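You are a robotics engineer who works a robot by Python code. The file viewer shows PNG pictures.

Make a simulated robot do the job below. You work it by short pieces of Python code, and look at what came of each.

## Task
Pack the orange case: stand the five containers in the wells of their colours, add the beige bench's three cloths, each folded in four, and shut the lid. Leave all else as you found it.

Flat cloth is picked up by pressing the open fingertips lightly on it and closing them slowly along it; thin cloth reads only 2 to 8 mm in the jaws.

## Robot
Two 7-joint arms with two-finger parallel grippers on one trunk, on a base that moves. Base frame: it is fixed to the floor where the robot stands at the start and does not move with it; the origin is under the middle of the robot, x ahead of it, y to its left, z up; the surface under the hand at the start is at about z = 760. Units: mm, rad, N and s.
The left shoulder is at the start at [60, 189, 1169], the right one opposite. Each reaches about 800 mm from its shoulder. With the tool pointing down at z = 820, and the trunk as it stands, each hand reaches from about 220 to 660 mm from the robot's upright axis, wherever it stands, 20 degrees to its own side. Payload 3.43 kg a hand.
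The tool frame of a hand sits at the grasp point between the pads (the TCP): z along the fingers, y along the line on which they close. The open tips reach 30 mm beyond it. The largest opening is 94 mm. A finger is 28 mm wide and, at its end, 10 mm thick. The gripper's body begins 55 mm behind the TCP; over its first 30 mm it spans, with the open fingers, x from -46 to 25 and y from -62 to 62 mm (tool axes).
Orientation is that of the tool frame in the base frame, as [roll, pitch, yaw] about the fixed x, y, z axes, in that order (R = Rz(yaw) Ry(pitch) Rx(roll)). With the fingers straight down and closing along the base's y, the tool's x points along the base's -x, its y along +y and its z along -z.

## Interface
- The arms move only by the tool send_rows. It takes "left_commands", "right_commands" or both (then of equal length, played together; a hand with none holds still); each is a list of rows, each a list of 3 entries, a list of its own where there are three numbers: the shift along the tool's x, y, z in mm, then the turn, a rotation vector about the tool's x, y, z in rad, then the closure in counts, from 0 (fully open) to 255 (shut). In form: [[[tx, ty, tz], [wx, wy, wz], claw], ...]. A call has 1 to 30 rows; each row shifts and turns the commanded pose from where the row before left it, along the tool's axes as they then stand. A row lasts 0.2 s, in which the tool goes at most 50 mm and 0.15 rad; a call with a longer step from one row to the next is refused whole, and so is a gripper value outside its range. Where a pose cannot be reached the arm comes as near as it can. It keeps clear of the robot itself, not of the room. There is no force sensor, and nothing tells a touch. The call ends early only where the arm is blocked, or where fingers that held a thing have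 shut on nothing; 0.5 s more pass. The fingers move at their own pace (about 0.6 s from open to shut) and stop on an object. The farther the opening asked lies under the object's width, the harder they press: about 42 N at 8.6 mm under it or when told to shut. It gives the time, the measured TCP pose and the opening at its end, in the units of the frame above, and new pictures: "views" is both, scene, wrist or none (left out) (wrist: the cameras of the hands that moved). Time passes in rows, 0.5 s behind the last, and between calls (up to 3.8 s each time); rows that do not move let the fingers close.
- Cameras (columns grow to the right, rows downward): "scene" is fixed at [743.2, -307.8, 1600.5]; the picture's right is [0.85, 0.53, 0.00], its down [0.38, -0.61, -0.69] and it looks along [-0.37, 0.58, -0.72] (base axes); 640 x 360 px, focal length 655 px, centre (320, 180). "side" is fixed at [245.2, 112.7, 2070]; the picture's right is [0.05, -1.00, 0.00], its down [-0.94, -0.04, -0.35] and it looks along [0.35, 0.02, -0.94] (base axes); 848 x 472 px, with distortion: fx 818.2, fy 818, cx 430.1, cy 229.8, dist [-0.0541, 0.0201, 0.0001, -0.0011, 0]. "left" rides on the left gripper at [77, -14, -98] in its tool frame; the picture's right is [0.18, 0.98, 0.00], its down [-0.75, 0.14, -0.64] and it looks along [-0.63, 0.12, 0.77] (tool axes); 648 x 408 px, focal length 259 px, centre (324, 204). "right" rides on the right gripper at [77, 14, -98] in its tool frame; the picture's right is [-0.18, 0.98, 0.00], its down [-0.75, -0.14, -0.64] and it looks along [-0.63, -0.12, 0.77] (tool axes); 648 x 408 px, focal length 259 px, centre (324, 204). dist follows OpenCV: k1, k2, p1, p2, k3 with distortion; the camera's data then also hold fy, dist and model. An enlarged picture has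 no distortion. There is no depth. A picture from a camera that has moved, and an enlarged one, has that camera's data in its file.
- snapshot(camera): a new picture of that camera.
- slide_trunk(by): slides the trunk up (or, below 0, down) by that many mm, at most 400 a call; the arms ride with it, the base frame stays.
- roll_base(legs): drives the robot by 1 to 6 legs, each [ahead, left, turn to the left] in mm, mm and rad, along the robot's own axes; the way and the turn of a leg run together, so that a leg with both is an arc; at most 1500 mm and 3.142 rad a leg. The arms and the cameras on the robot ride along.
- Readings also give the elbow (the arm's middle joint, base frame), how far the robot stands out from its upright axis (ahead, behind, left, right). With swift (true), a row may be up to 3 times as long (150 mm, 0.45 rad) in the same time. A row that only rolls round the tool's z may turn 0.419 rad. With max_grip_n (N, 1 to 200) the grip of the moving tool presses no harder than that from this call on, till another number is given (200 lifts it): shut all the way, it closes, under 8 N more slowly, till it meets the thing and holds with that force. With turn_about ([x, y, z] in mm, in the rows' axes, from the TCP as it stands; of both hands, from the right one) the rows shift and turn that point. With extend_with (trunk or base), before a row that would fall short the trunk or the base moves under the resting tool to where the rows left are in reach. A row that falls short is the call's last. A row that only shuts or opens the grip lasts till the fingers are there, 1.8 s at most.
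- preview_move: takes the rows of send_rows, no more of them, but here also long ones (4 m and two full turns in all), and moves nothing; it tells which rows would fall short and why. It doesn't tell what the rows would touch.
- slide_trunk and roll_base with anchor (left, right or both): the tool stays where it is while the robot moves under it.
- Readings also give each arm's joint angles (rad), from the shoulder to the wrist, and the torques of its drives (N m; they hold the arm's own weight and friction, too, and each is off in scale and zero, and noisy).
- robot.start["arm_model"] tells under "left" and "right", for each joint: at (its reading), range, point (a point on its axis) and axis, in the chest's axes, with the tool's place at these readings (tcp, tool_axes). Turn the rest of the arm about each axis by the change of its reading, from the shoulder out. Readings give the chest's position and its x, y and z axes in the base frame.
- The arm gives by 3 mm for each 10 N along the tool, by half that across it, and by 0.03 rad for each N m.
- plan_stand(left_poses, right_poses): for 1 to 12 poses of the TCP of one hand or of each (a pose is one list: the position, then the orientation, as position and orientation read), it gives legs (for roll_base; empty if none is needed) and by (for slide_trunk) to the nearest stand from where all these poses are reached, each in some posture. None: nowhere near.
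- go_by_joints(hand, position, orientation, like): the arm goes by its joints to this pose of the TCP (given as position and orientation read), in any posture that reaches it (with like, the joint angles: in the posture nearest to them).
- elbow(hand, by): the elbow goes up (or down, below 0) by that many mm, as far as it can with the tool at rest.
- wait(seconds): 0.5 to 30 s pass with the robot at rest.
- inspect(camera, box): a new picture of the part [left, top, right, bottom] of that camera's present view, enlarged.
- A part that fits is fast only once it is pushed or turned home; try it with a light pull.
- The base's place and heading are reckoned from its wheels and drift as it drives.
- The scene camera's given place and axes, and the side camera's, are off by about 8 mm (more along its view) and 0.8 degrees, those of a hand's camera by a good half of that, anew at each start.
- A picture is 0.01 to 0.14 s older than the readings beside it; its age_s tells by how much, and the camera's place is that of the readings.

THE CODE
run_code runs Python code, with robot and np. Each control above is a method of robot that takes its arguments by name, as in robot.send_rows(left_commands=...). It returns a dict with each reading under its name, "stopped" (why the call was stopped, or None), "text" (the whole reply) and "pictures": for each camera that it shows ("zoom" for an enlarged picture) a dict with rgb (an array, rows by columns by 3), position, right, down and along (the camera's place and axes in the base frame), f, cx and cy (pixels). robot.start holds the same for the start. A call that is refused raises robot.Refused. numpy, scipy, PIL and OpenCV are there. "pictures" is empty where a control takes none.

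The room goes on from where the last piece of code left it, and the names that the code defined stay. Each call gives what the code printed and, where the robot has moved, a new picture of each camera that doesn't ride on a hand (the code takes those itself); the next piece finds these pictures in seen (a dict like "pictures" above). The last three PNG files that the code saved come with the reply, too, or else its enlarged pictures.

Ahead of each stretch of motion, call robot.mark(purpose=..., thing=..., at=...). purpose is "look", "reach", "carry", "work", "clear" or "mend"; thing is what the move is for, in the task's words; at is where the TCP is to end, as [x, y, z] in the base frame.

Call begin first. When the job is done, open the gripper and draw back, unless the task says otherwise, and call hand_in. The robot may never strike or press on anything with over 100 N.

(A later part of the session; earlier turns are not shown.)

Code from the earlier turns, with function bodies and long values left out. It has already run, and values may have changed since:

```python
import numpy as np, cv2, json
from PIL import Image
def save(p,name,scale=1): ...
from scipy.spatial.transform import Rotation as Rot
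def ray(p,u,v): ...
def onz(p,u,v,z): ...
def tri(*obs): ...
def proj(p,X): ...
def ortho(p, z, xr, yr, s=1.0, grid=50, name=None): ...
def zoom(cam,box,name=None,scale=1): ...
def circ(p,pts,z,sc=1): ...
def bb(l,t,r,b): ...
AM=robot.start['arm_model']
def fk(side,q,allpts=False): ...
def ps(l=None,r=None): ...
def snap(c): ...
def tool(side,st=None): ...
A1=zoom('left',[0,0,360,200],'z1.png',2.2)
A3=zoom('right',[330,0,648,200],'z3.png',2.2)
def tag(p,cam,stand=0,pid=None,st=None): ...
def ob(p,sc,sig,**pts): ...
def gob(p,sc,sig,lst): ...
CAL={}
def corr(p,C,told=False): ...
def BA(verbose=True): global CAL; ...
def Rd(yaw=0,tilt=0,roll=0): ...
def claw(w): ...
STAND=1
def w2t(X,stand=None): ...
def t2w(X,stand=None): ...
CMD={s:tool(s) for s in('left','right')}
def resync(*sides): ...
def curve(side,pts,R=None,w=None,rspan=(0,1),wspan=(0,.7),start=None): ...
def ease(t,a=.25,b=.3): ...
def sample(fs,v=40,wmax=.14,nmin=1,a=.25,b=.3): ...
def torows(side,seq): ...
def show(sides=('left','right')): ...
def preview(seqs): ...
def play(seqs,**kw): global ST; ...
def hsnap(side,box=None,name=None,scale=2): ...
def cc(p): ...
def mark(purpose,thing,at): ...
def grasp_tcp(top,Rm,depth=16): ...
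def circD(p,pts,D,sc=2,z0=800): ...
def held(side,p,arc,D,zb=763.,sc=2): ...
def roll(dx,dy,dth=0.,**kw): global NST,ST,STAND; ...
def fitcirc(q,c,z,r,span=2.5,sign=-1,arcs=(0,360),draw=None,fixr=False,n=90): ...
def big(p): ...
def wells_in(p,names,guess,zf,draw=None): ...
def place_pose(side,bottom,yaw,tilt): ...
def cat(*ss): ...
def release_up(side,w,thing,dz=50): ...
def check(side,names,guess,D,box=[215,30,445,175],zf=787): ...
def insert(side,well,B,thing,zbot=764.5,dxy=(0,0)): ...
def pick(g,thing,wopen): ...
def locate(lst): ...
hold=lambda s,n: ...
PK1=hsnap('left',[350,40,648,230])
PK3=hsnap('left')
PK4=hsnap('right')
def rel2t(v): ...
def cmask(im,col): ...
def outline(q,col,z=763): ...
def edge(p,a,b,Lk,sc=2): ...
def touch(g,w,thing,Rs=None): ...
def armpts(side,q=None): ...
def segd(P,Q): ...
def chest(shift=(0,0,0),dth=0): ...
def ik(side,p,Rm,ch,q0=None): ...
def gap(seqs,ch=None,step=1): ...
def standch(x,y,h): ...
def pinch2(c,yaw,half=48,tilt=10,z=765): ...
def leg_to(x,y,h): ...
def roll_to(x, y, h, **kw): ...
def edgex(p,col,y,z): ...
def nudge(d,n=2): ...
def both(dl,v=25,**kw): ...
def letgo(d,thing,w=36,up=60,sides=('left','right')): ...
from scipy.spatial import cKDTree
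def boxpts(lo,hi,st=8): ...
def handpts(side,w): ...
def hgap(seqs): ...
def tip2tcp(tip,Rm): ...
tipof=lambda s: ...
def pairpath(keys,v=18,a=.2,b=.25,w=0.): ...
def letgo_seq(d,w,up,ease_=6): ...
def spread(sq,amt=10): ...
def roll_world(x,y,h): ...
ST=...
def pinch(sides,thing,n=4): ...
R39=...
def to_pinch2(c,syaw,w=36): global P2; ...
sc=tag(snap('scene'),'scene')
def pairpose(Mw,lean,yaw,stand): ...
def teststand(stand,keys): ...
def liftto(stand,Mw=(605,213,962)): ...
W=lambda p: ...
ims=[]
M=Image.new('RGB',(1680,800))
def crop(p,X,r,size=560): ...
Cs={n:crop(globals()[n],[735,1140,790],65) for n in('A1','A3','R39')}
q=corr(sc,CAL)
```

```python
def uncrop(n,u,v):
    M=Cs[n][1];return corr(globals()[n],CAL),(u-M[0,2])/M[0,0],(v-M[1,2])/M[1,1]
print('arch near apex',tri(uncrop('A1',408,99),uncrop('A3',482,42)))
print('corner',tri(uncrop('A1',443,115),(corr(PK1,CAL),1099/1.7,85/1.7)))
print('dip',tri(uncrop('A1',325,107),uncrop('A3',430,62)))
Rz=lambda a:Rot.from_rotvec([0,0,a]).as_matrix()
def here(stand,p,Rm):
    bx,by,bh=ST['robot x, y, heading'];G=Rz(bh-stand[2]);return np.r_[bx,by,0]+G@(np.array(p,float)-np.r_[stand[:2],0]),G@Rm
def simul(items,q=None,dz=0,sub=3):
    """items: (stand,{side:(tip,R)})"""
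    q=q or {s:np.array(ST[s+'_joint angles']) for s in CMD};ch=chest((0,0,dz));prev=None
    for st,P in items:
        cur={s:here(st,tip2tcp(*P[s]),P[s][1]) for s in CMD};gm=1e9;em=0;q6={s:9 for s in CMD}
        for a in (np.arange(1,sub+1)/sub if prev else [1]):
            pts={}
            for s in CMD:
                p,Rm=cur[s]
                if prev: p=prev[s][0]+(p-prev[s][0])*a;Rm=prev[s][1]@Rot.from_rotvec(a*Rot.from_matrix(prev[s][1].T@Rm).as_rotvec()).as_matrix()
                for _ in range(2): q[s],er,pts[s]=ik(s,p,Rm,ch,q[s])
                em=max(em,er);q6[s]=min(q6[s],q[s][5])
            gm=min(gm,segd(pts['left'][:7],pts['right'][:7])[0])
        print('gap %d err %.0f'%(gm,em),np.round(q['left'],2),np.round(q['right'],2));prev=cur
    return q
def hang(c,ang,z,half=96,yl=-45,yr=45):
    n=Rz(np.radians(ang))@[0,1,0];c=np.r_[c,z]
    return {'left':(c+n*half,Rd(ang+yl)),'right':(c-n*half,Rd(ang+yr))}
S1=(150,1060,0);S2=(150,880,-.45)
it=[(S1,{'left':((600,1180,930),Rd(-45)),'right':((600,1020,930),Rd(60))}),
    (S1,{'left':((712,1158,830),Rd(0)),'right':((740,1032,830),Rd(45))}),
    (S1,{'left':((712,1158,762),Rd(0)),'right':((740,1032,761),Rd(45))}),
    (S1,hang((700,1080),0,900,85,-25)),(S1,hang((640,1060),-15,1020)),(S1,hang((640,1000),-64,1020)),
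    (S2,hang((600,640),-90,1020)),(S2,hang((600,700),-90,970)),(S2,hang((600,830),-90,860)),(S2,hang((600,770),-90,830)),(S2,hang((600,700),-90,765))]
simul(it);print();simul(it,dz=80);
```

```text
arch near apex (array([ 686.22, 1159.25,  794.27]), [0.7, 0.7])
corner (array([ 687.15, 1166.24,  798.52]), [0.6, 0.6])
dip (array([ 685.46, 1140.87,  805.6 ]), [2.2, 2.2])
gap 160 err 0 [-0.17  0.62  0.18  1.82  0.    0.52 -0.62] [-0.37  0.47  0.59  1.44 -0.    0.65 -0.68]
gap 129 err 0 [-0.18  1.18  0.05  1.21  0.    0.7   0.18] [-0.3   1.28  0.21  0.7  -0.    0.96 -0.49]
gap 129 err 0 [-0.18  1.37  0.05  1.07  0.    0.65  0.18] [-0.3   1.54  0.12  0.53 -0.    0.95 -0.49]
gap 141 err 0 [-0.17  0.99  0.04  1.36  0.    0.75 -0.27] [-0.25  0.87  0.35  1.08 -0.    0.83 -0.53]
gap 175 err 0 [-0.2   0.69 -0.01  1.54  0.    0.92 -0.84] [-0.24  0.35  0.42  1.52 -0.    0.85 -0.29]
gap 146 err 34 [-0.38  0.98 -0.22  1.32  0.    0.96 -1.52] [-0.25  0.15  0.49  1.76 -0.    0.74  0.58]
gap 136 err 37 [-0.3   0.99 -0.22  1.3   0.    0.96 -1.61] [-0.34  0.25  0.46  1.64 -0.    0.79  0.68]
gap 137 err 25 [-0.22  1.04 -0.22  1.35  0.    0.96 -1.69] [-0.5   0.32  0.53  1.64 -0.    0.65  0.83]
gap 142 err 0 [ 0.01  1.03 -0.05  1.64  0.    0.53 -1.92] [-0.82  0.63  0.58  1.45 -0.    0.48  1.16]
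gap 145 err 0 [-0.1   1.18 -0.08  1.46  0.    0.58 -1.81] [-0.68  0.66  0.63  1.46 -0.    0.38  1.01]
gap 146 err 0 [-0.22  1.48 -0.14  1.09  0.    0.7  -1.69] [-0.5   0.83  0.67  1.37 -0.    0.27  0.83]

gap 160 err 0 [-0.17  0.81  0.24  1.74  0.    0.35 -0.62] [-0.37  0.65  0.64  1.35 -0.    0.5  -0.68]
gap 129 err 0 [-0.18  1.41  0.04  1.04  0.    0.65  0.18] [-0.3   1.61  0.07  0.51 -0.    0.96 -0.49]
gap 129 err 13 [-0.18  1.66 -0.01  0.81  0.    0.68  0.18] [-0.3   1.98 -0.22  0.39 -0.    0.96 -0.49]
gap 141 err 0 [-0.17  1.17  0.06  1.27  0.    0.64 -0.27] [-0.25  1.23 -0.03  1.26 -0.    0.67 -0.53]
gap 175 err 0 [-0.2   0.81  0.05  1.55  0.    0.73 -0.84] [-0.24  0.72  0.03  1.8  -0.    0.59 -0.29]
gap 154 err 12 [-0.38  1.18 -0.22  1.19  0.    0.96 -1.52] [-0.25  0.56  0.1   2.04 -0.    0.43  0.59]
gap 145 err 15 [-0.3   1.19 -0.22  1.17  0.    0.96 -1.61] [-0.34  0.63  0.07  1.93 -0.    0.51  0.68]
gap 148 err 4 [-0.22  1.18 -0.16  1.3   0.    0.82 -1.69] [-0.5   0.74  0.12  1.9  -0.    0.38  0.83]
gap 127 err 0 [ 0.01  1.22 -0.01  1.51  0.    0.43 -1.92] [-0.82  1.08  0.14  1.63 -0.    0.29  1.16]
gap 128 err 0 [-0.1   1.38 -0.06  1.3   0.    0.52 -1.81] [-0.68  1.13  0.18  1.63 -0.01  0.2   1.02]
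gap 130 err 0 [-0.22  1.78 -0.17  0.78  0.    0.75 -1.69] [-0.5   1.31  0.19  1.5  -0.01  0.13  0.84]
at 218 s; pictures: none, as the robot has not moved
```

```python
def leaned(Rm,t,az=0):
    # fingers lean by t degrees toward the azimuth az
    a=np.radians(az);return Rot.from_rotvec(np.radians(t)*np.array([np.sin(a),-np.cos(a),0])).as_matrix()@Rm
def hang(c,ang,z,half=96,yl=-45,yr=45,t=0,az=0):
    n=Rz(np.radians(ang))@[0,1,0];c=np.r_[c,z]
    return {'left':(c+n*half,leaned(Rd(ang+yl),t,az)),'right':(c-n*half,leaned(Rd(ang+yr),t,az))}
for S1,S2 in[((172,1100,0),(185,900,-.45)),((172,1100,0),(185,960,-.55))]:
  it=[(S1,{'left':((600,1190,930),Rd(-45)),'right':((600,1030,930),Rd(60))}),
    (S1,{'left':((700,1158,850),Rd(0)),'right':((740,1032,830),Rd(45))}),
    (S1,{'left':((700,1158,780),Rd(0)),'right':((740,1032,761),Rd(45))}),
    (S1,hang((690,1080),0,900,85,-25,t=5)),(S1,hang((620,1080),-15,1015,t=10)),(S1,hang((580,1060),-64,1015,t=12,az=-10)),
    (S2,hang((578,660),-90,1010,t=12,az=-30)),(S2,hang((578,720),-90,970,t=10,az=-30)),(S2,hang((578,830),-90,860,t=3,az=-30)),(S2,hang((578,770),-90,830)),(S2,hang((578,700),-90,765))]
  simul(it);print()
```

```text
gap 160 err 0 [-0.26  0.59  0.2   1.88  0.    0.48 -0.53] [-0.32  0.37  0.64  1.55 -0.    0.58 -0.73]
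gap 131 err 0 [-0.27  1.05  0.09  1.36  0.    0.64  0.27] [-0.24  1.09  0.35  0.89 -0.    0.81 -0.55]
gap 131 err 0 [-0.27  1.23  0.11  1.25  0.    0.56  0.27] [-0.24  1.31  0.32  0.75 -0.    0.77 -0.55]
gap 142 err 0 [-0.27  0.85  0.12  1.56 -0.05  0.53 -0.13] [-0.19  0.63  0.53  1.32 -0.03  0.57 -0.57]
gap 175 err 0 [-0.3   0.46  0.09  1.86 -0.1   0.55 -0.67] [-0.24  0.06  0.59  1.81 -0.08  0.52 -0.22]
gap 168 err 0 [-0.43  0.57  0.05  1.72 -0.09  0.59 -1.4 ] [-0.5  -0.29  0.76  2.05 -0.29  0.47  1.09]
gap 164 err 0 [-0.4   0.74 -0.    1.5  -0.1   0.71 -1.43] [-0.39 -0.14  0.73  1.91 -0.21  0.45  0.91]
gap 165 err 0 [-0.31  0.68  0.08  1.66 -0.08  0.55 -1.53] [-0.58 -0.05  0.82  1.85 -0.27  0.4   1.16]
gap 155 err 0 [-0.09  0.8   0.21  1.75 -0.    0.33 -1.81] [-0.85  0.35  0.88  1.55 -0.14  0.32  1.31]
gap 156 err 0 [-0.21  0.99  0.15  1.52  0.    0.47 -1.7 ] [-0.65  0.42  0.91  1.54 -0.    0.27  0.99]
gap 152 err 0 [-0.32  1.3   0.07  1.19  0.    0.58 -1.59] [-0.44  0.62  0.95  1.41 -0.01  0.15  0.78]

gap 160 err 0 [-0.26  0.59  0.2   1.88  0.    0.48 -0.53] [-0.32  0.37  0.64  1.55 -0.    0.58 -0.73]
gap 131 err 0 [-0.27  1.05  0.09  1.36  0.    0.64  0.27] [-0.24  1.09  0.35  0.89 -0.    0.81 -0.55]
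gap 131 err 0 [-0.27  1.23  0.11  1.25  0.    0.56  0.27] [-0.24  1.31  0.32  0.75 -0.    0.77 -0.55]
gap 142 err 0 [-0.27  0.85  0.12  1.56 -0.05  0.53 -0.13] [-0.19  0.63  0.53  1.32 -0.03  0.57 -0.57]
gap 175 err 0 [-0.3   0.46  0.09  1.86 -0.1   0.55 -0.67] [-0.24  0.06  0.59  1.81 -0.08  0.52 -0.22]
gap 168 err 0 [-0.43  0.57  0.05  1.72 -0.09  0.59 -1.4 ] [-0.5  -0.29  0.76  2.05 -0.29  0.47  1.09]
gap 166 err 0 [-0.39  0.84 -0.04  1.35 -0.12  0.8  -1.35] [-0.29 -0.03  0.69  1.82 -0.12  0.47  0.62]
gap 167 err 0 [-0.3   0.76  0.05  1.56 -0.1   0.62 -1.43] [-0.47  0.02  0.77  1.8  -0.19  0.4   0.88]
gap 168 err 0 [-0.1   0.84  0.19  1.69 -0.02  0.37 -1.69] [-0.76  0.37  0.86  1.57 -0.12  0.31  1.1 ]
gap 169 err 0 [-0.2   1.04  0.12  1.44  0.    0.54 -1.6 ] [-0.56  0.47  0.87  1.51 -0.    0.29  0.8 ]
gap 164 err 0 [-0.3   1.39  0.02  1.05  0.    0.68 -1.5 ] [-0.36  0.69  0.88  1.36 -0.    0.22  0.6 ]
at 218 s; pictures: none, as the robot has not moved
```

```python
mark('reach','pink cloth',w2t([740,1032,800]))
roll_world(160,1100,0.);show()
Rb=hsnap('right',None,'r.png',2);Lb=hsnap('left',None,'l.png',2)
def vis(p,sc_=2):
    q=corr(p,CAL);o={}
    for k in CAL:
        if k.startswith('X_') and (CAL[k]-q['position'])@q['along']>0:
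            uv=proj(q,CAL[k])[0]
            if 0<uv[0]<648 and 0<uv[1]<408:o[k[2:]]=(uv*sc_).round().tolist()
    return o
print('R',vis(Rb));print('L',vis(Lb));print({k:CAL[k] for k in('X_bFL','X_k1','X_k3','X_k4')})
```

```text
base [ 184.1  1118.9    -0.04] stopped None t 222.2
heading -0.043
left [ 615.2 1114.1  979. ] err [0. 0. 0.] rot [0. 0. 0.] w 18.6 q [-0.408, 0.541, 0.19, 1.887, 0.148, 0.398, -1.086] tq [0.11, -9.94, -7.87, -2.83, -0.02, -0.05, -0.02]
right [ 633.8 1010.9  979.7] err [0. 0. 0.] rot [0. 0. 0.] w 18.0 q [-0.143, 0.351, 0.618, 1.548, 0.408, 0.611, -1.977] tq [0.54, -15.81, -10.18, -3.33, 0.14, 0.04, -0.03]
t 222.2 chest [187.8, 1118.9, 1168.5] stopped None
R {'yellow': [345.0, 193.0], 'k1': [373.0, 33.0], 'bFL': [319.0, 282.0], 'k3': [715.0, 201.0], 'k4': [624.0, 39.0]}
L {'pFL': [574.0, 541.0], 'tFR': [574.0, 533.0], 'tFL': [667.0, 396.0], 'blue': [593.0, 590.0], 'white': [747.0, 517.0], 'red': [747.0, 421.0], 'yellow': [877.0, 339.0], 'k1': [784.0, 341.0], 'bFL': [1079.0, 190.0], 'k3': [588.0, 144.0], 'k4': [628.0, 298.0], 'pFR': [528.0, 620.0], 'lidHL': [503.0, 693.0], 'divF': [484.0, 702.0], 'pNL': [333.0, 509.0], 'pNR': [340.0, 604.0], 'tNR': [326.0, 496.0], 'labL': [380.0, 678.0], 'bNR': [338.0, 690.0], 'yNL': [421.0, 699.0], 'blFL': [412.0, 702.0], 'lidHR': [476.0, 734.0], 'tNL': [324.0, 298.0], 'wRed': [417.0, 694.0], 'wWhite': [462.0, 702.0], 'wBlue': [431.0, 701.0], 'wGreen': [401.0, 700.0], 'wYellow': [451.0, 694.0]}
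{'X_bFL': array([ 868.14, 1174.74,  759.88]), 'X_k1': array([ 759.7 , 1012.18,  763.35]), 'X_k3': array([ 581.07, 1095.61,  764.92]), 'X_k4': array([ 635.73, 1010.87,  765.08])}
at 222 s; pictures: scene, side, r.png, l.png
```

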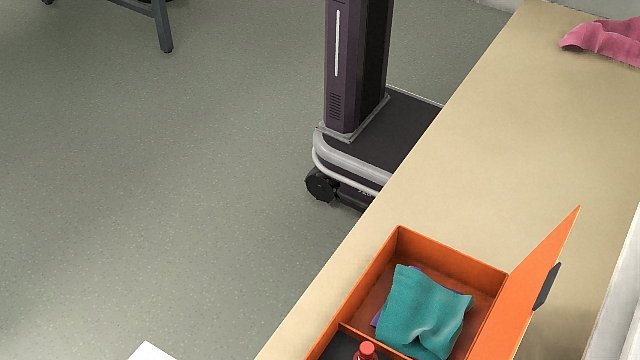

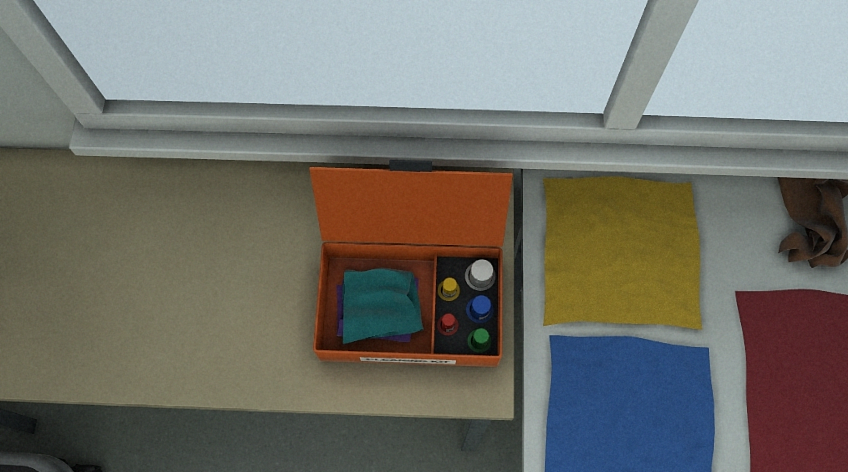

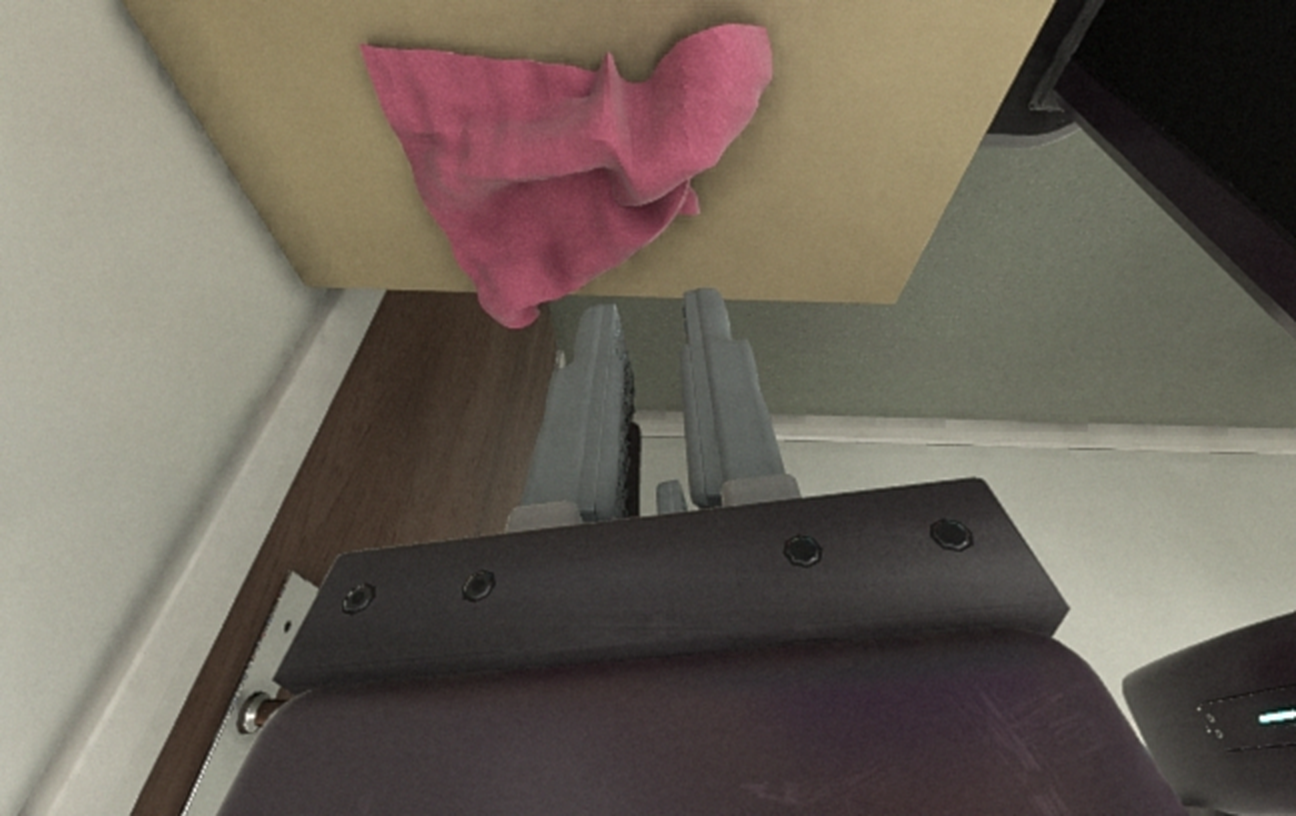

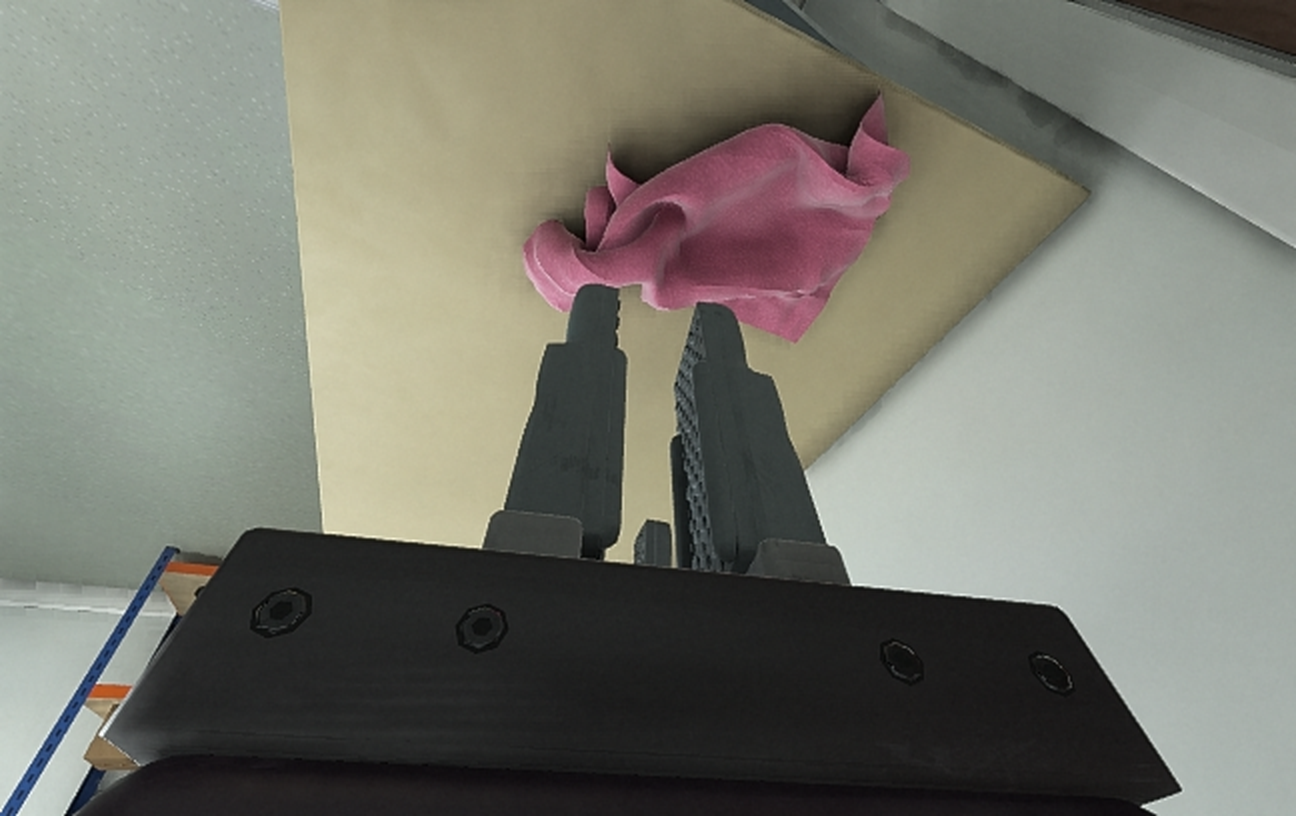

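```python
locate([(Rb,2,'k1',361,44),(Rb,2,'bFL',303,285),(Rb,2,'k4',609,52),(Rb,2,'k3',699,214),(Lb,2,'k1',796,342),(Lb,2,'bFL',1091,192),(Lb,2,'k3',609,146)])
L50,R50=Lb,Rb
Lz=hsnap('left',(390,35,490,115),'l.png',1.7);Rz_=hsnap('right',(205,110,305,175),'r.png',1.7)
```

```text
stand 10 [-31.98 -18.66] 0.0526 res [-0.86 -1.52  1.63 -0.64 -0.73 -0.48 -0.13 -2.09 -0.26 -0.63  1.36  0.53 -0.18 -3.41] true base [ 152.12 1100.24    0.  ] 0.009614191454597396
at 222 s; pictures: l.png, r.png
```

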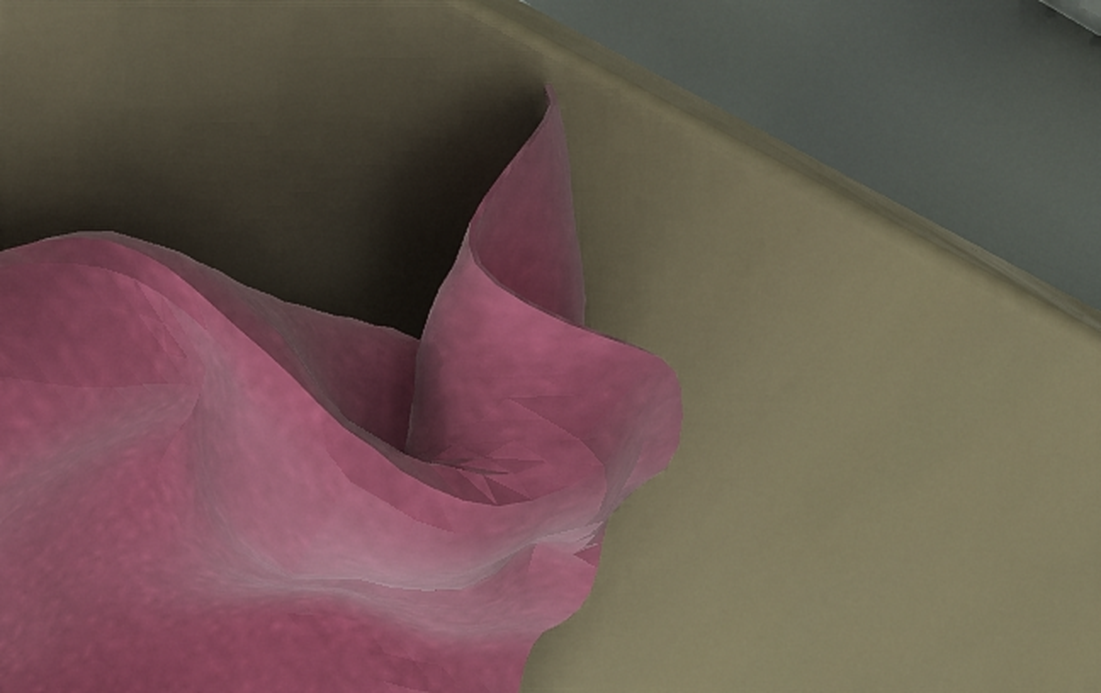

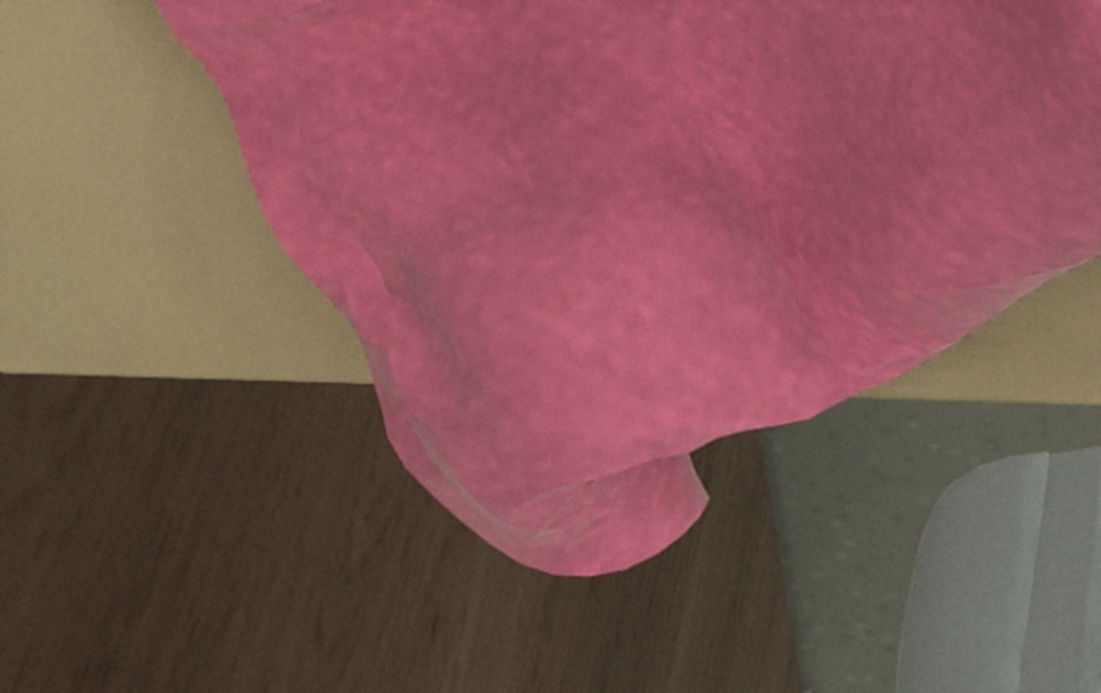

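```python
def dens(P,n=8):
    P=np.array(P,float);return np.concatenate([np.linspace(P[i],P[i+1],n,endpoint=False) for i in range(len(P)-1)]+[P[-1:]])
EL=np.array([(548,85),(552,100),(535,135),(495,180),(472,220),(470,250),(490,280),(540,308),(585,328),(650,352),(678,380),(682,430),(670,465),(630,495),(605,520),(598,580),(575,615),(535,640),(520,690)])/1.7
ER=dens([(688,452),(708,498),(670,545),(620,570),(570,576),(520,562),(460,520),(410,470),(385,430),(365,350),(330,300),(280,245),(245,160),(225,100),(160,10)])/1.7
EA=dens([(443,115),(430,103),(408,99),(403,130),(400,170),(390,205),(365,238),(330,255),(280,252),(250,263),(200,265),(150,268),(100,277),(50,272),(0,262)])
qa=corr(A1,CAL);M=Cs['A1'][1];EA=(EA-M[:,2])/M[0,0]
for u,v in EL:
    o,d=ray(W(Lz),u,v);ts=np.linspace((830-o[2])/d[2],(760-o[2])/d[2],141);P=o+ts[:,None]*d;out=[]
    for q,E in((W(Rz_),ER),(qa,EA)):
        dd=cKDTree(dens(E,4)).query(proj(q,P))[0]*330/q['f'];ii=[i for i in range(141) if dd[i]<1.2 and dd[i]==dd[max(0,i-6):i+7].min()]
        out.append([P[i].round().tolist() for i in ii])
    print((round(u*1.7),round(v*1.7)),out)
print(tri((W(Lz),548/1.7,85/1.7),uncrop('A1',443,115)),onz(W(Lz),548/1.7,85/1.7,761))
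```

```text
(548, 85) [[[689.0, 1171.0, 786.0]], [[696.0, 1170.0, 774.0]]]
(552, 100) [[[690.0, 1171.0, 788.0]], [[694.0, 1170.0, 780.0]]]
(535, 135) [[[689.0, 1167.0, 792.0]], [[690.0, 1167.0, 788.0], [705.0, 1164.0, 762.0]]]
(495, 180) [[[686.0, 1163.0, 794.0]], [[688.0, 1162.0, 790.0], [693.0, 1161.0, 782.0]]]
(472, 220) [[[686.0, 1159.0, 796.0]], [[686.0, 1159.0, 796.0]]]
(470, 250) [[[685.0, 1157.0, 801.0]], [[683.0, 1157.0, 804.0]]]
(490, 280) [[[686.0, 1156.0, 806.0]], [[678.0, 1158.0, 820.0], [683.0, 1157.0, 812.0]]]
(540, 308) [[[690.0, 1157.0, 811.0]], [[688.0, 1157.0, 814.0]]]
(585, 328) [[[695.0, 1157.0, 813.0]], [[693.0, 1158.0, 816.0]]]
(650, 352) [[[704.0, 1158.0, 812.0]], [[703.0, 1158.0, 814.0]]]
(678, 380) [[[711.0, 1156.0, 809.0], [731.0, 1151.0, 780.0]], [[712.0, 1156.0, 807.0], [733.0, 1151.0, 777.0]]]
(682, 430) [[[718.0, 1151.0, 805.0], [725.0, 1149.0, 794.0], [744.0, 1145.0, 768.0]], [[709.0, 1154.0, 818.0], [716.0, 1152.0, 808.0]]]
(670, 465) [[[722.0, 1147.0, 802.0], [742.0, 1142.0, 774.0]], [[702.0, 1153.0, 830.0], [722.0, 1147.0, 802.0]]]
(630, 495) [[[710.0, 1146.0, 817.0], [725.0, 1141.0, 796.0], [731.0, 1139.0, 786.0], [746.0, 1135.0, 764.0]], [[727.0, 1140.0, 792.0]]]
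(605, 520) [[[706.0, 1144.0, 822.0], [724.0, 1138.0, 796.0], [748.0, 1130.0, 761.0]], [[742.0, 1132.0, 770.0]]]
(598, 580) [[[710.0, 1138.0, 821.0], [719.0, 1135.0, 809.0], [733.0, 1130.0, 789.0], [736.0, 1129.0, 785.0]], [[733.0, 1130.0, 788.0]]]
(575, 615) [[[707.0, 1135.0, 826.0], [718.0, 1131.0, 810.0], [729.0, 1127.0, 796.0], [735.0, 1124.0, 786.0]], [[736.0, 1124.0, 786.0]]]
(535, 640) [[[740.0, 1117.0, 776.0]], [[750.0, 1113.0, 762.0]]]
(520, 690) [[[716.0, 1122.0, 814.0], [736.0, 1113.0, 786.0], [744.0, 1110.0, 776.0]], [[747.0, 1109.0, 771.0]]]
(array([ 695.65, 1170.38,  775.03]), [0.2, 0.2]) [ 703.06 1168.98  761.  ]
at 222 s; pictures: none, as the robot has not moved
```

```python
dy=-np.degrees(CAL['st_%s'%STAND][2])
RL=Rd(-90+dy,55);RR=Rd(92+dy,0)
tL=w2t([692,1153,777]);tR=w2t([733,1029,761])
gL=tip2tcp(tL,RL);gR=tip2tcp(tR,RR)
hL=gL-RL[:,2]*48;hR=gR+(0,0,40)
sq=sample({'left':curve('left',[hL+(-50,25,90),hL-RL[:,2]*35,hL],RL,22,rspan=(0,.85)),'right':curve('right',[hR+(-15,0,60),hR],RR,30,rspan=(0,.8))},v=30)
gap(sq,step=2);hgap(sq);preview(sq);print(hL,hR)
s2={'left':sq['left']+[(gL,RL,22)],'right':sq['right']+[(gR,RR,30)]};preview(s2)
for p,Rm,w in s2['left']:
    P=p+handpts('left',w)@Rm.T;Pw=np.array([t2w(x) for x in P[::7]]);print(int(Pw[Pw[:,1]<1180,2].min()) if (Pw[:,1]<1180).any() else '-',end=' ')
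```

```text
arm gap 162 218 280 323 310/42 294/38 q [0.16, 1.51, -0.22, 1.45, 1.18, 0.96, -2.7] [-0.22, 1.23, 0.29, 0.8, 0.0, 0.82, -1.38]
hand gap 43 63 91 119 145 155 160 156 149 137 131
case gap 599 600 601 604 607 611 615 619 620 620 620
11 rows: left hand would fall short: row 8, 9 (row 8: joint 6 at its end (1 is at the shoulder); short by 29.0 mm and 0.122 rad; another posture of the arm reaches the last pose; with extend_with the robot looks for a place from which the rows are in reach)
[ 729.37 1207.    821.74] [ 760.43 1017.21  831.  ]
12 rows: left hand would fall short: row 8, 9 (row 8: joint 6 at its end (1 is at the shoulder); short by 29.0 mm and 0.122 rad; another posture of the arm reaches the last pose; with extend_with the robot looks for a place from which the rows are in reach)
943 933 921 911 - - - - - - - 769
at 222 s; pictures: scene, side
```

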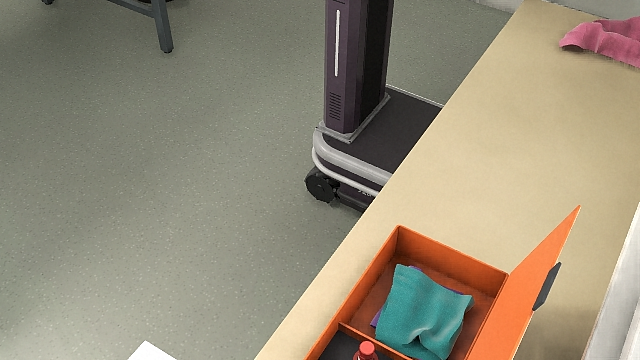

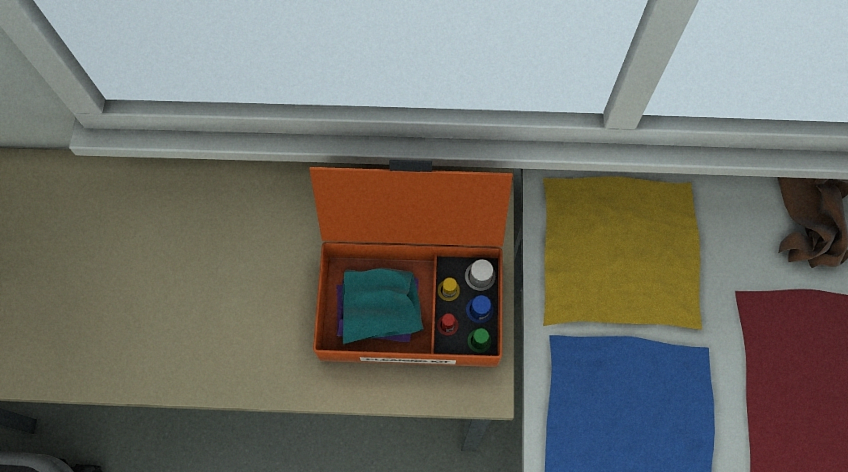

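```python
for yaw,tilt in[(-90,55),(-90,45),(-90,38),(-80,50),(-70,50),(-80,42)]:
    Rm=Rd(yaw+dy,tilt);o=[]
    for back in(0,45):
        p=tip2tcp(tL,Rm)-Rm[:,2]*back
        for q3 in(.2,.8,1.4):
            q=np.array([0,1.2,q3,1.3,.9,.6,-2.])
            for _ in range(3): q,er,pts=ik('left',p,Rm,chest(),q)
            o.append('%.0f:q3 %.1f q5 %.1f q6 %.2f q7 %.1f ez %d'%(er,q[2],q[4],q[5],q[6],pts[3][2]))
    print(yaw,tilt,*o,sep=' | ')
print(ST['left_elbow'] if 'left_elbow' in ST else [k for k in ST])
```

```text
-90 | 55 | 29:q3 -0.2 q5 1.2 q6 0.96 q7 -2.7 ez 1158 | 29:q3 -0.2 q5 1.2 q6 0.96 q7 -2.7 ez 1158 | 29:q3 -0.2 q5 1.2 q6 0.96 q7 -2.7 ez 1158 | 37:q3 -0.2 q5 1.2 q6 0.96 q7 -2.7 ez 1186 | 37:q3 -0.2 q5 1.2 q6 0.96 q7 -2.7 ez 1186 | 37:q3 -0.2 q5 1.2 q6 0.96 q7 -2.7 ez 1186
-90 | 45 | 0:q3 0.2 q5 1.1 q6 0.94 q7 -2.5 ez 1161 | 0:q3 0.4 q5 1.0 q6 0.96 q7 -2.4 ez 1152 | 0:q3 0.4 q5 1.0 q6 0.96 q7 -2.4 ez 1152 | 0:q3 -0.1 q5 1.0 q6 0.96 q7 -2.5 ez 1194 | 0:q3 -0.1 q5 1.0 q6 0.96 q7 -2.5 ez 1194 | 0:q3 -0.1 q5 1.0 q6 0.96 q7 -2.5 ez 1194
-90 | 38 | 0:q3 0.2 q5 1.0 q6 0.82 q7 -2.4 ez 1180 | 0:q3 0.5 q5 1.0 q6 0.85 q7 -2.3 ez 1170 | 0:q3 0.7 q5 0.9 q6 0.90 q7 -2.3 ez 1158 | 0:q3 0.2 q5 0.9 q6 0.86 q7 -2.4 ez 1212 | 0:q3 0.5 q5 0.9 q6 0.89 q7 -2.3 ez 1202 | 0:q3 0.7 q5 0.9 q6 0.94 q7 -2.3 ez 1189
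-80 | 50 | 0:q3 0.3 q5 1.3 q6 0.91 q7 -2.6 ez 1163 | 0:q3 0.6 q5 1.3 q6 0.93 q7 -2.5 ez 1152 | 0:q3 0.8 q5 1.2 q6 0.95 q7 -2.4 ez 1140 | 0:q3 0.3 q5 1.3 q6 0.93 q7 -2.6 ez 1192 | 0:q3 0.6 q5 1.2 q6 0.96 q7 -2.5 ez 1181 | 0:q3 0.6 q5 1.2 q6 0.96 q7 -2.5 ez 1181
-70 | 50 | 0:q3 0.4 q5 1.6 q6 0.83 q7 -2.7 ez 1175 | 0:q3 0.8 q5 1.5 q6 0.83 q7 -2.6 ez 1164 | 0:q3 1.0 q5 1.4 q6 0.84 q7 -2.5 ez 1151 | 0:q3 0.5 q5 1.5 q6 0.85 q7 -2.8 ez 1206 | 0:q3 0.8 q5 1.4 q6 0.86 q7 -2.6 ez 1195 | 0:q3 1.1 q5 1.4 q6 0.88 q7 -2.5 ez 1182
-80 | 42 | 0:q3 0.3 q5 1.3 q6 0.77 q7 -2.5 ez 1185 | 0:q3 0.6 q5 1.2 q6 0.80 q7 -2.4 ez 1174 | 0:q3 0.8 q5 1.1 q6 0.83 q7 -2.3 ez 1161 | 0:q3 0.3 q5 1.2 q6 0.80 q7 -2.5 ez 1218 | 0:q3 0.6 q5 1.1 q6 0.83 q7 -2.4 ez 1207 | 0:q3 0.9 q5 1.1 q6 0.86 q7 -2.4 ez 1193
[447.0, 1208.0, 1400.1]
at 222 s; pictures: none, as the robot has not moved
```

```python
RL=Rd(-62+dy,55);tL=w2t([698.7,1152.2,775.5]);gL=tip2tcp(tL,RL);hL=gL-RL[:,2]*42
sq=sample({'left':curve('left',[hL+(-25,15,95),hL-RL[:,2]*25,hL],RL,28,rspan=(0,.9)),'right':curve('right',[hR+(-15,0,60),hR],RR,30,rspan=(0,.8))},v=30)
gap(sq,step=2);hgap(sq);preview(sq);print(hL,hR)
s2={'left':sq['left']+[(gL,RL,22)],'right':sq['right']+[(gR,RR,30)]};preview(s2)
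for p,Rm,w in s2['left']:
    P=p+handpts('left',w)@Rm.T;Pw=np.array([t2w(x) for x in P[::5]]);print(int(Pw[Pw[:,1]<1180,2].min()) if (Pw[:,1]<1180).any() else '-',end=' ')
```

```text
arm gap 162 216 273 309 310 304 q [0.16, 0.92, 0.99, 0.91, 1.65, 0.89, -2.74] [-0.22, 1.23, 0.29, 0.8, 0.0, 0.82, -1.38]
hand gap 42 61 87 112 135 143 145 143 134 129
case gap 599 600 602 605 609 614 619 620 620 620
10 rows: every row is in reach
[ 707.74 1195.5   816.8 ] [ 760.43 1017.21  831.  ]
11 rows: every row is in reach
940 928 913 897 887 875 - 828 804 788 764
at 222 s; pictures: scene, side
```

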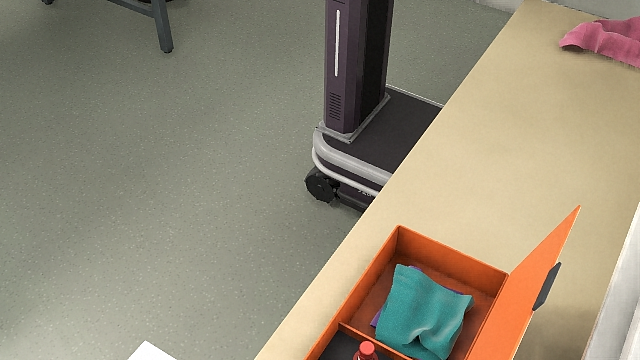

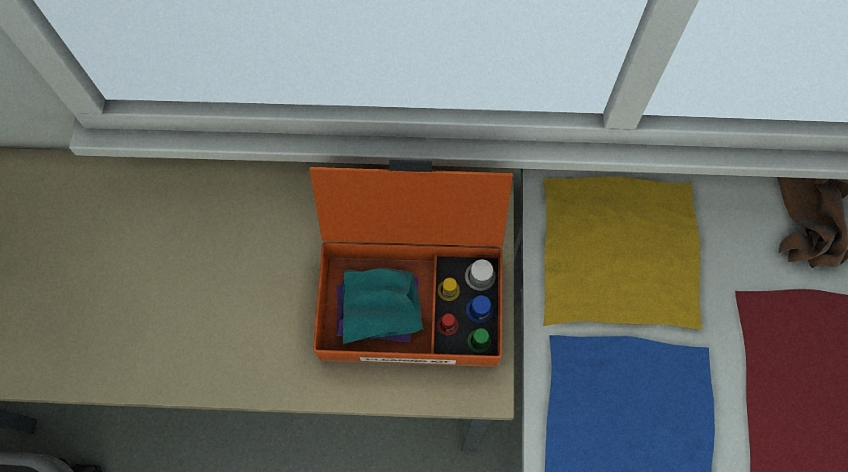

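```python
mark('reach','pink cloth',gL);play(sq)
R51=hsnap('right',None,'r.png',2);L51=hsnap('left',None,'l.png',2)
u,v=proj(cc(L51),w2t([696,1160,785]))[0];print(u,v)
Lz2=hsnap('left',(u-70,v-50,u+70,v+45),'m.png',1.7)
```

```text
left [ 707.7 1193.9  817.2] err [-0.04 -1.6   0.4 ] rot [ 2.62 -1.06  0.07] w 28.5 q [0.166, 0.953, 0.843, 1.073, 1.695, 0.897, -2.817] tq [0.23, -11.78, -7.39, -2.02, 0.08, 1.01, 0.01]
right [ 760.4 1015.   831.2] err [-0.03 -2.21  0.2 ] rot [ 4.97 -1.69 -3.5 ] w 29.1 q [-0.218, 1.197, 0.311, 0.822, 0.007, 0.806, -1.386] tq [0.03, -24.71, -10.85, -3.45, 0.0, -0.07, -0.01]
t 224.7 chest [188.8, 1116.3, 1165.0] stopped None
327.47132972159955 149.60762592975433
at 225 s; pictures: scene, side, r.png, l.png, m.png
```

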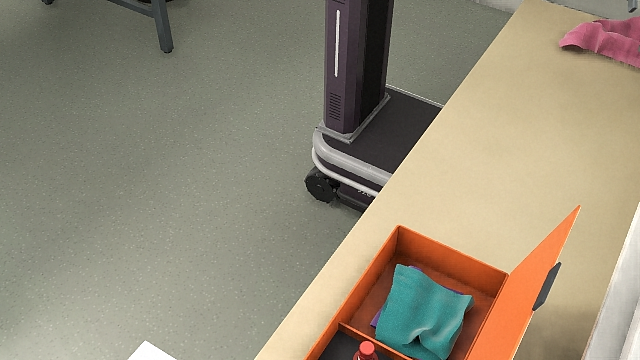

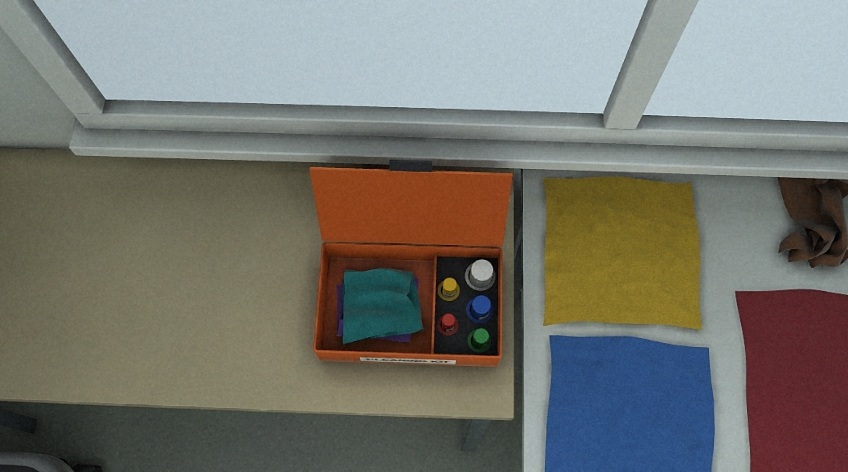

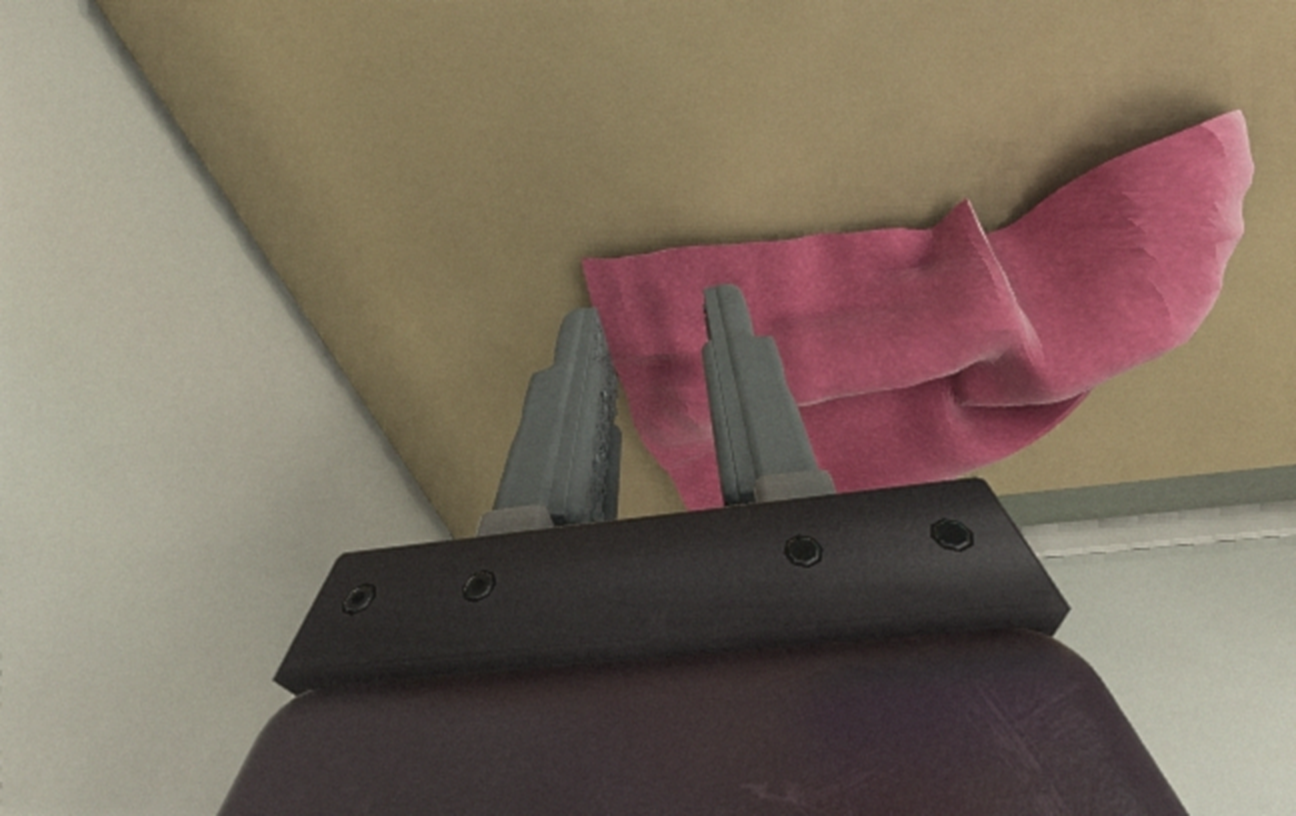

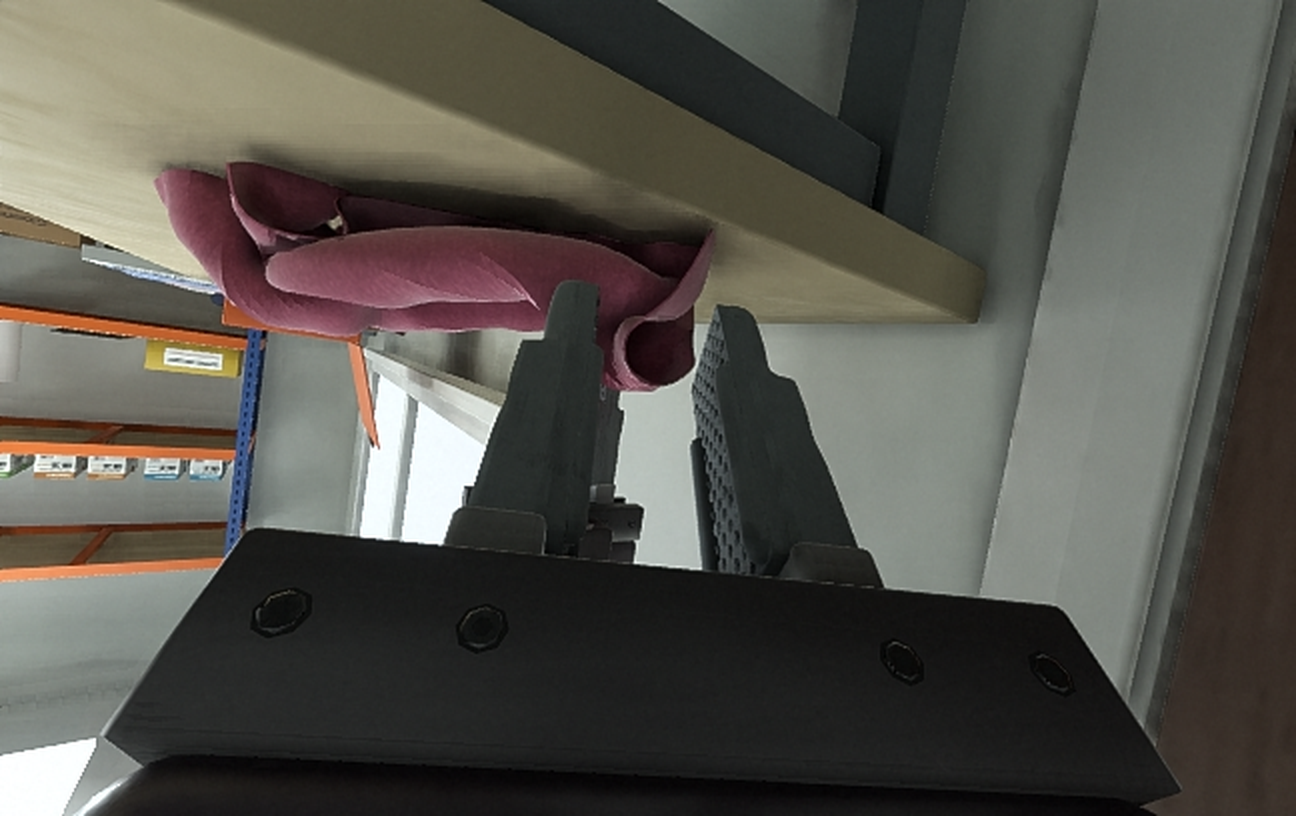

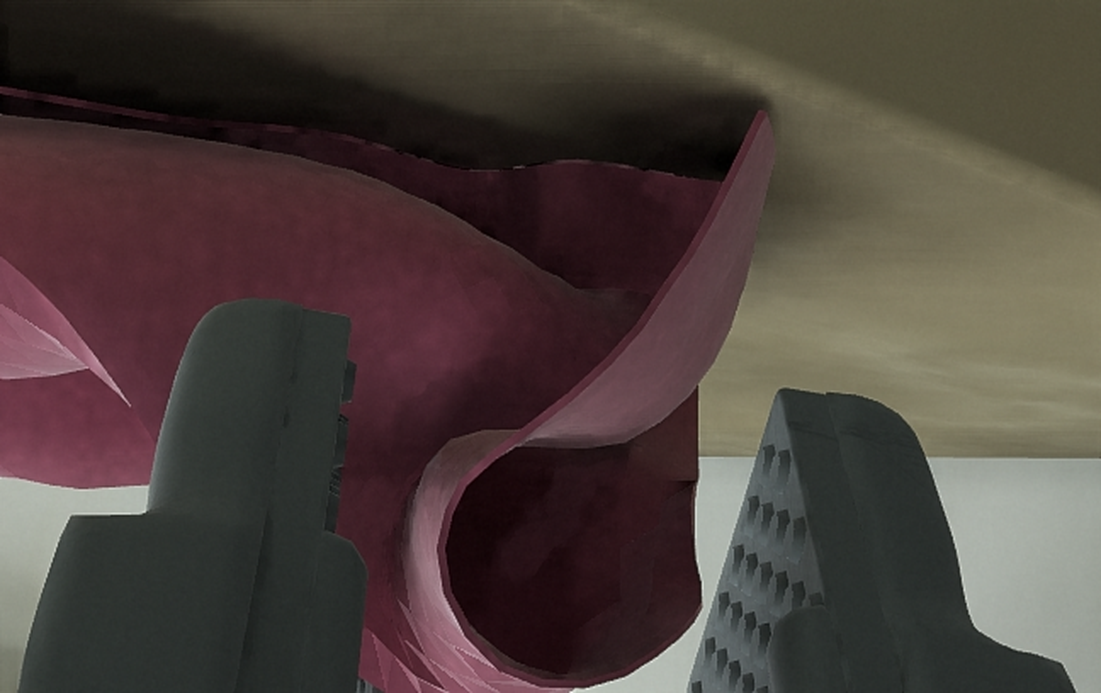

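```python
print('corner',tri((cc(Lz),548/1.7,85/1.7),(cc(Lz2),763/1.7,110/1.7)),'expected',w2t([696,1170,774]))
E2=dens([(763,110),(722,180),(680,255),(640,320),(580,385),(520,440),(475,475),(447,520),(442,570),(462,625),(510,668),(560,685),(620,678),(680,635),(701,605),(697,520),(697,400)])/1.7
Cpts=[]
for u,v in EL[:13]:
    o,d=ray(cc(Lz),u,v);ts=np.linspace((830-o[2])/d[2],(755-o[2])/d[2],301);P=o+ts[:,None]*d
    dd=cKDTree(dens(E2,4)).query(proj(cc(Lz2),P))[0];i=dd.argmin();Cpts.append(P[i])
    print(P[i].round(1),dd[i].round(1),'in hand frame at grasp',(RL.T@(P[i]-tL)).round(1))
q=cc(R51);A=onz(q,583/2,259/2,763);B=onz(q,633/2,415/2,763);C_=onz(q,900/2,228/2,763);print(A,B,C_,'planned',tR,w2t(CAL['X_k1']))
print(tri((cc(R50),361/2,44/2),(q,583/2,259/2)))
```

```text
corner (array([ 739.69, 1159.3 ,  760.95]), [1.8, 1.8]) expected [ 731.   1160.07  774.  ]
[ 714.9 1163.8  804. ] 0.2 in hand frame at grasp [ -7.7  -6.9 -38.6]
[ 715.8 1162.9  804.8] 0.2 in hand frame at grasp [ -9.   -6.5 -38.1]
[ 722.5 1158.1  793.2] 0.1 in hand frame at grasp [ -3.7  -2.5 -25.6]
[ 718.1 1153.8  799. ] 13.3 in hand frame at grasp [ -9.6  -8.3 -27.3]
[ 718.7 1149.5  798. ] 24.7 in hand frame at grasp [-11.2  -9.5 -23.3]
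[ 720.5 1146.9  798. ] 22.1 in hand frame at grasp [-12.9  -9.  -20.7]
[ 724.1 1145.2  798.8] 4.2 in hand frame at grasp [-15.3  -6.4 -18.6]
[ 742.4 1140.9  780. ] 0.0 in hand frame at grasp [-6.6  8.4  1.6]
[ 730.7 1146.7  810.2] 0.5 in hand frame at grasp [-25.6   0.2 -24.1]
[ 738.1 1147.3  812. ] 0.1 in hand frame at grasp [-28.5   7.1 -23. ]
[ 743.7 1145.7  811. ] 0.4 in hand frame at grasp [-29.9  11.6 -19.3]
[ 748.1 1141.4  810.8] 0.2 in hand frame at grasp [-33.   13.8 -14.4]
[ 749.2 1137.9  811.2] 0.1 in hand frame at grasp [-35.4  13.3 -11.7]
[ 783.59 1000.98  763.  ] [ 782.51 1074.56  763.  ] [ 677.33 1011.67  763.  ] planned [ 760.43 1017.21  761.  ] [786.31 999.12 763.35]
(array([781.74, 997.6 , 771.33]), [0.1, 0.1])
at 225 s; pictures: none, as the robot has not moved
```

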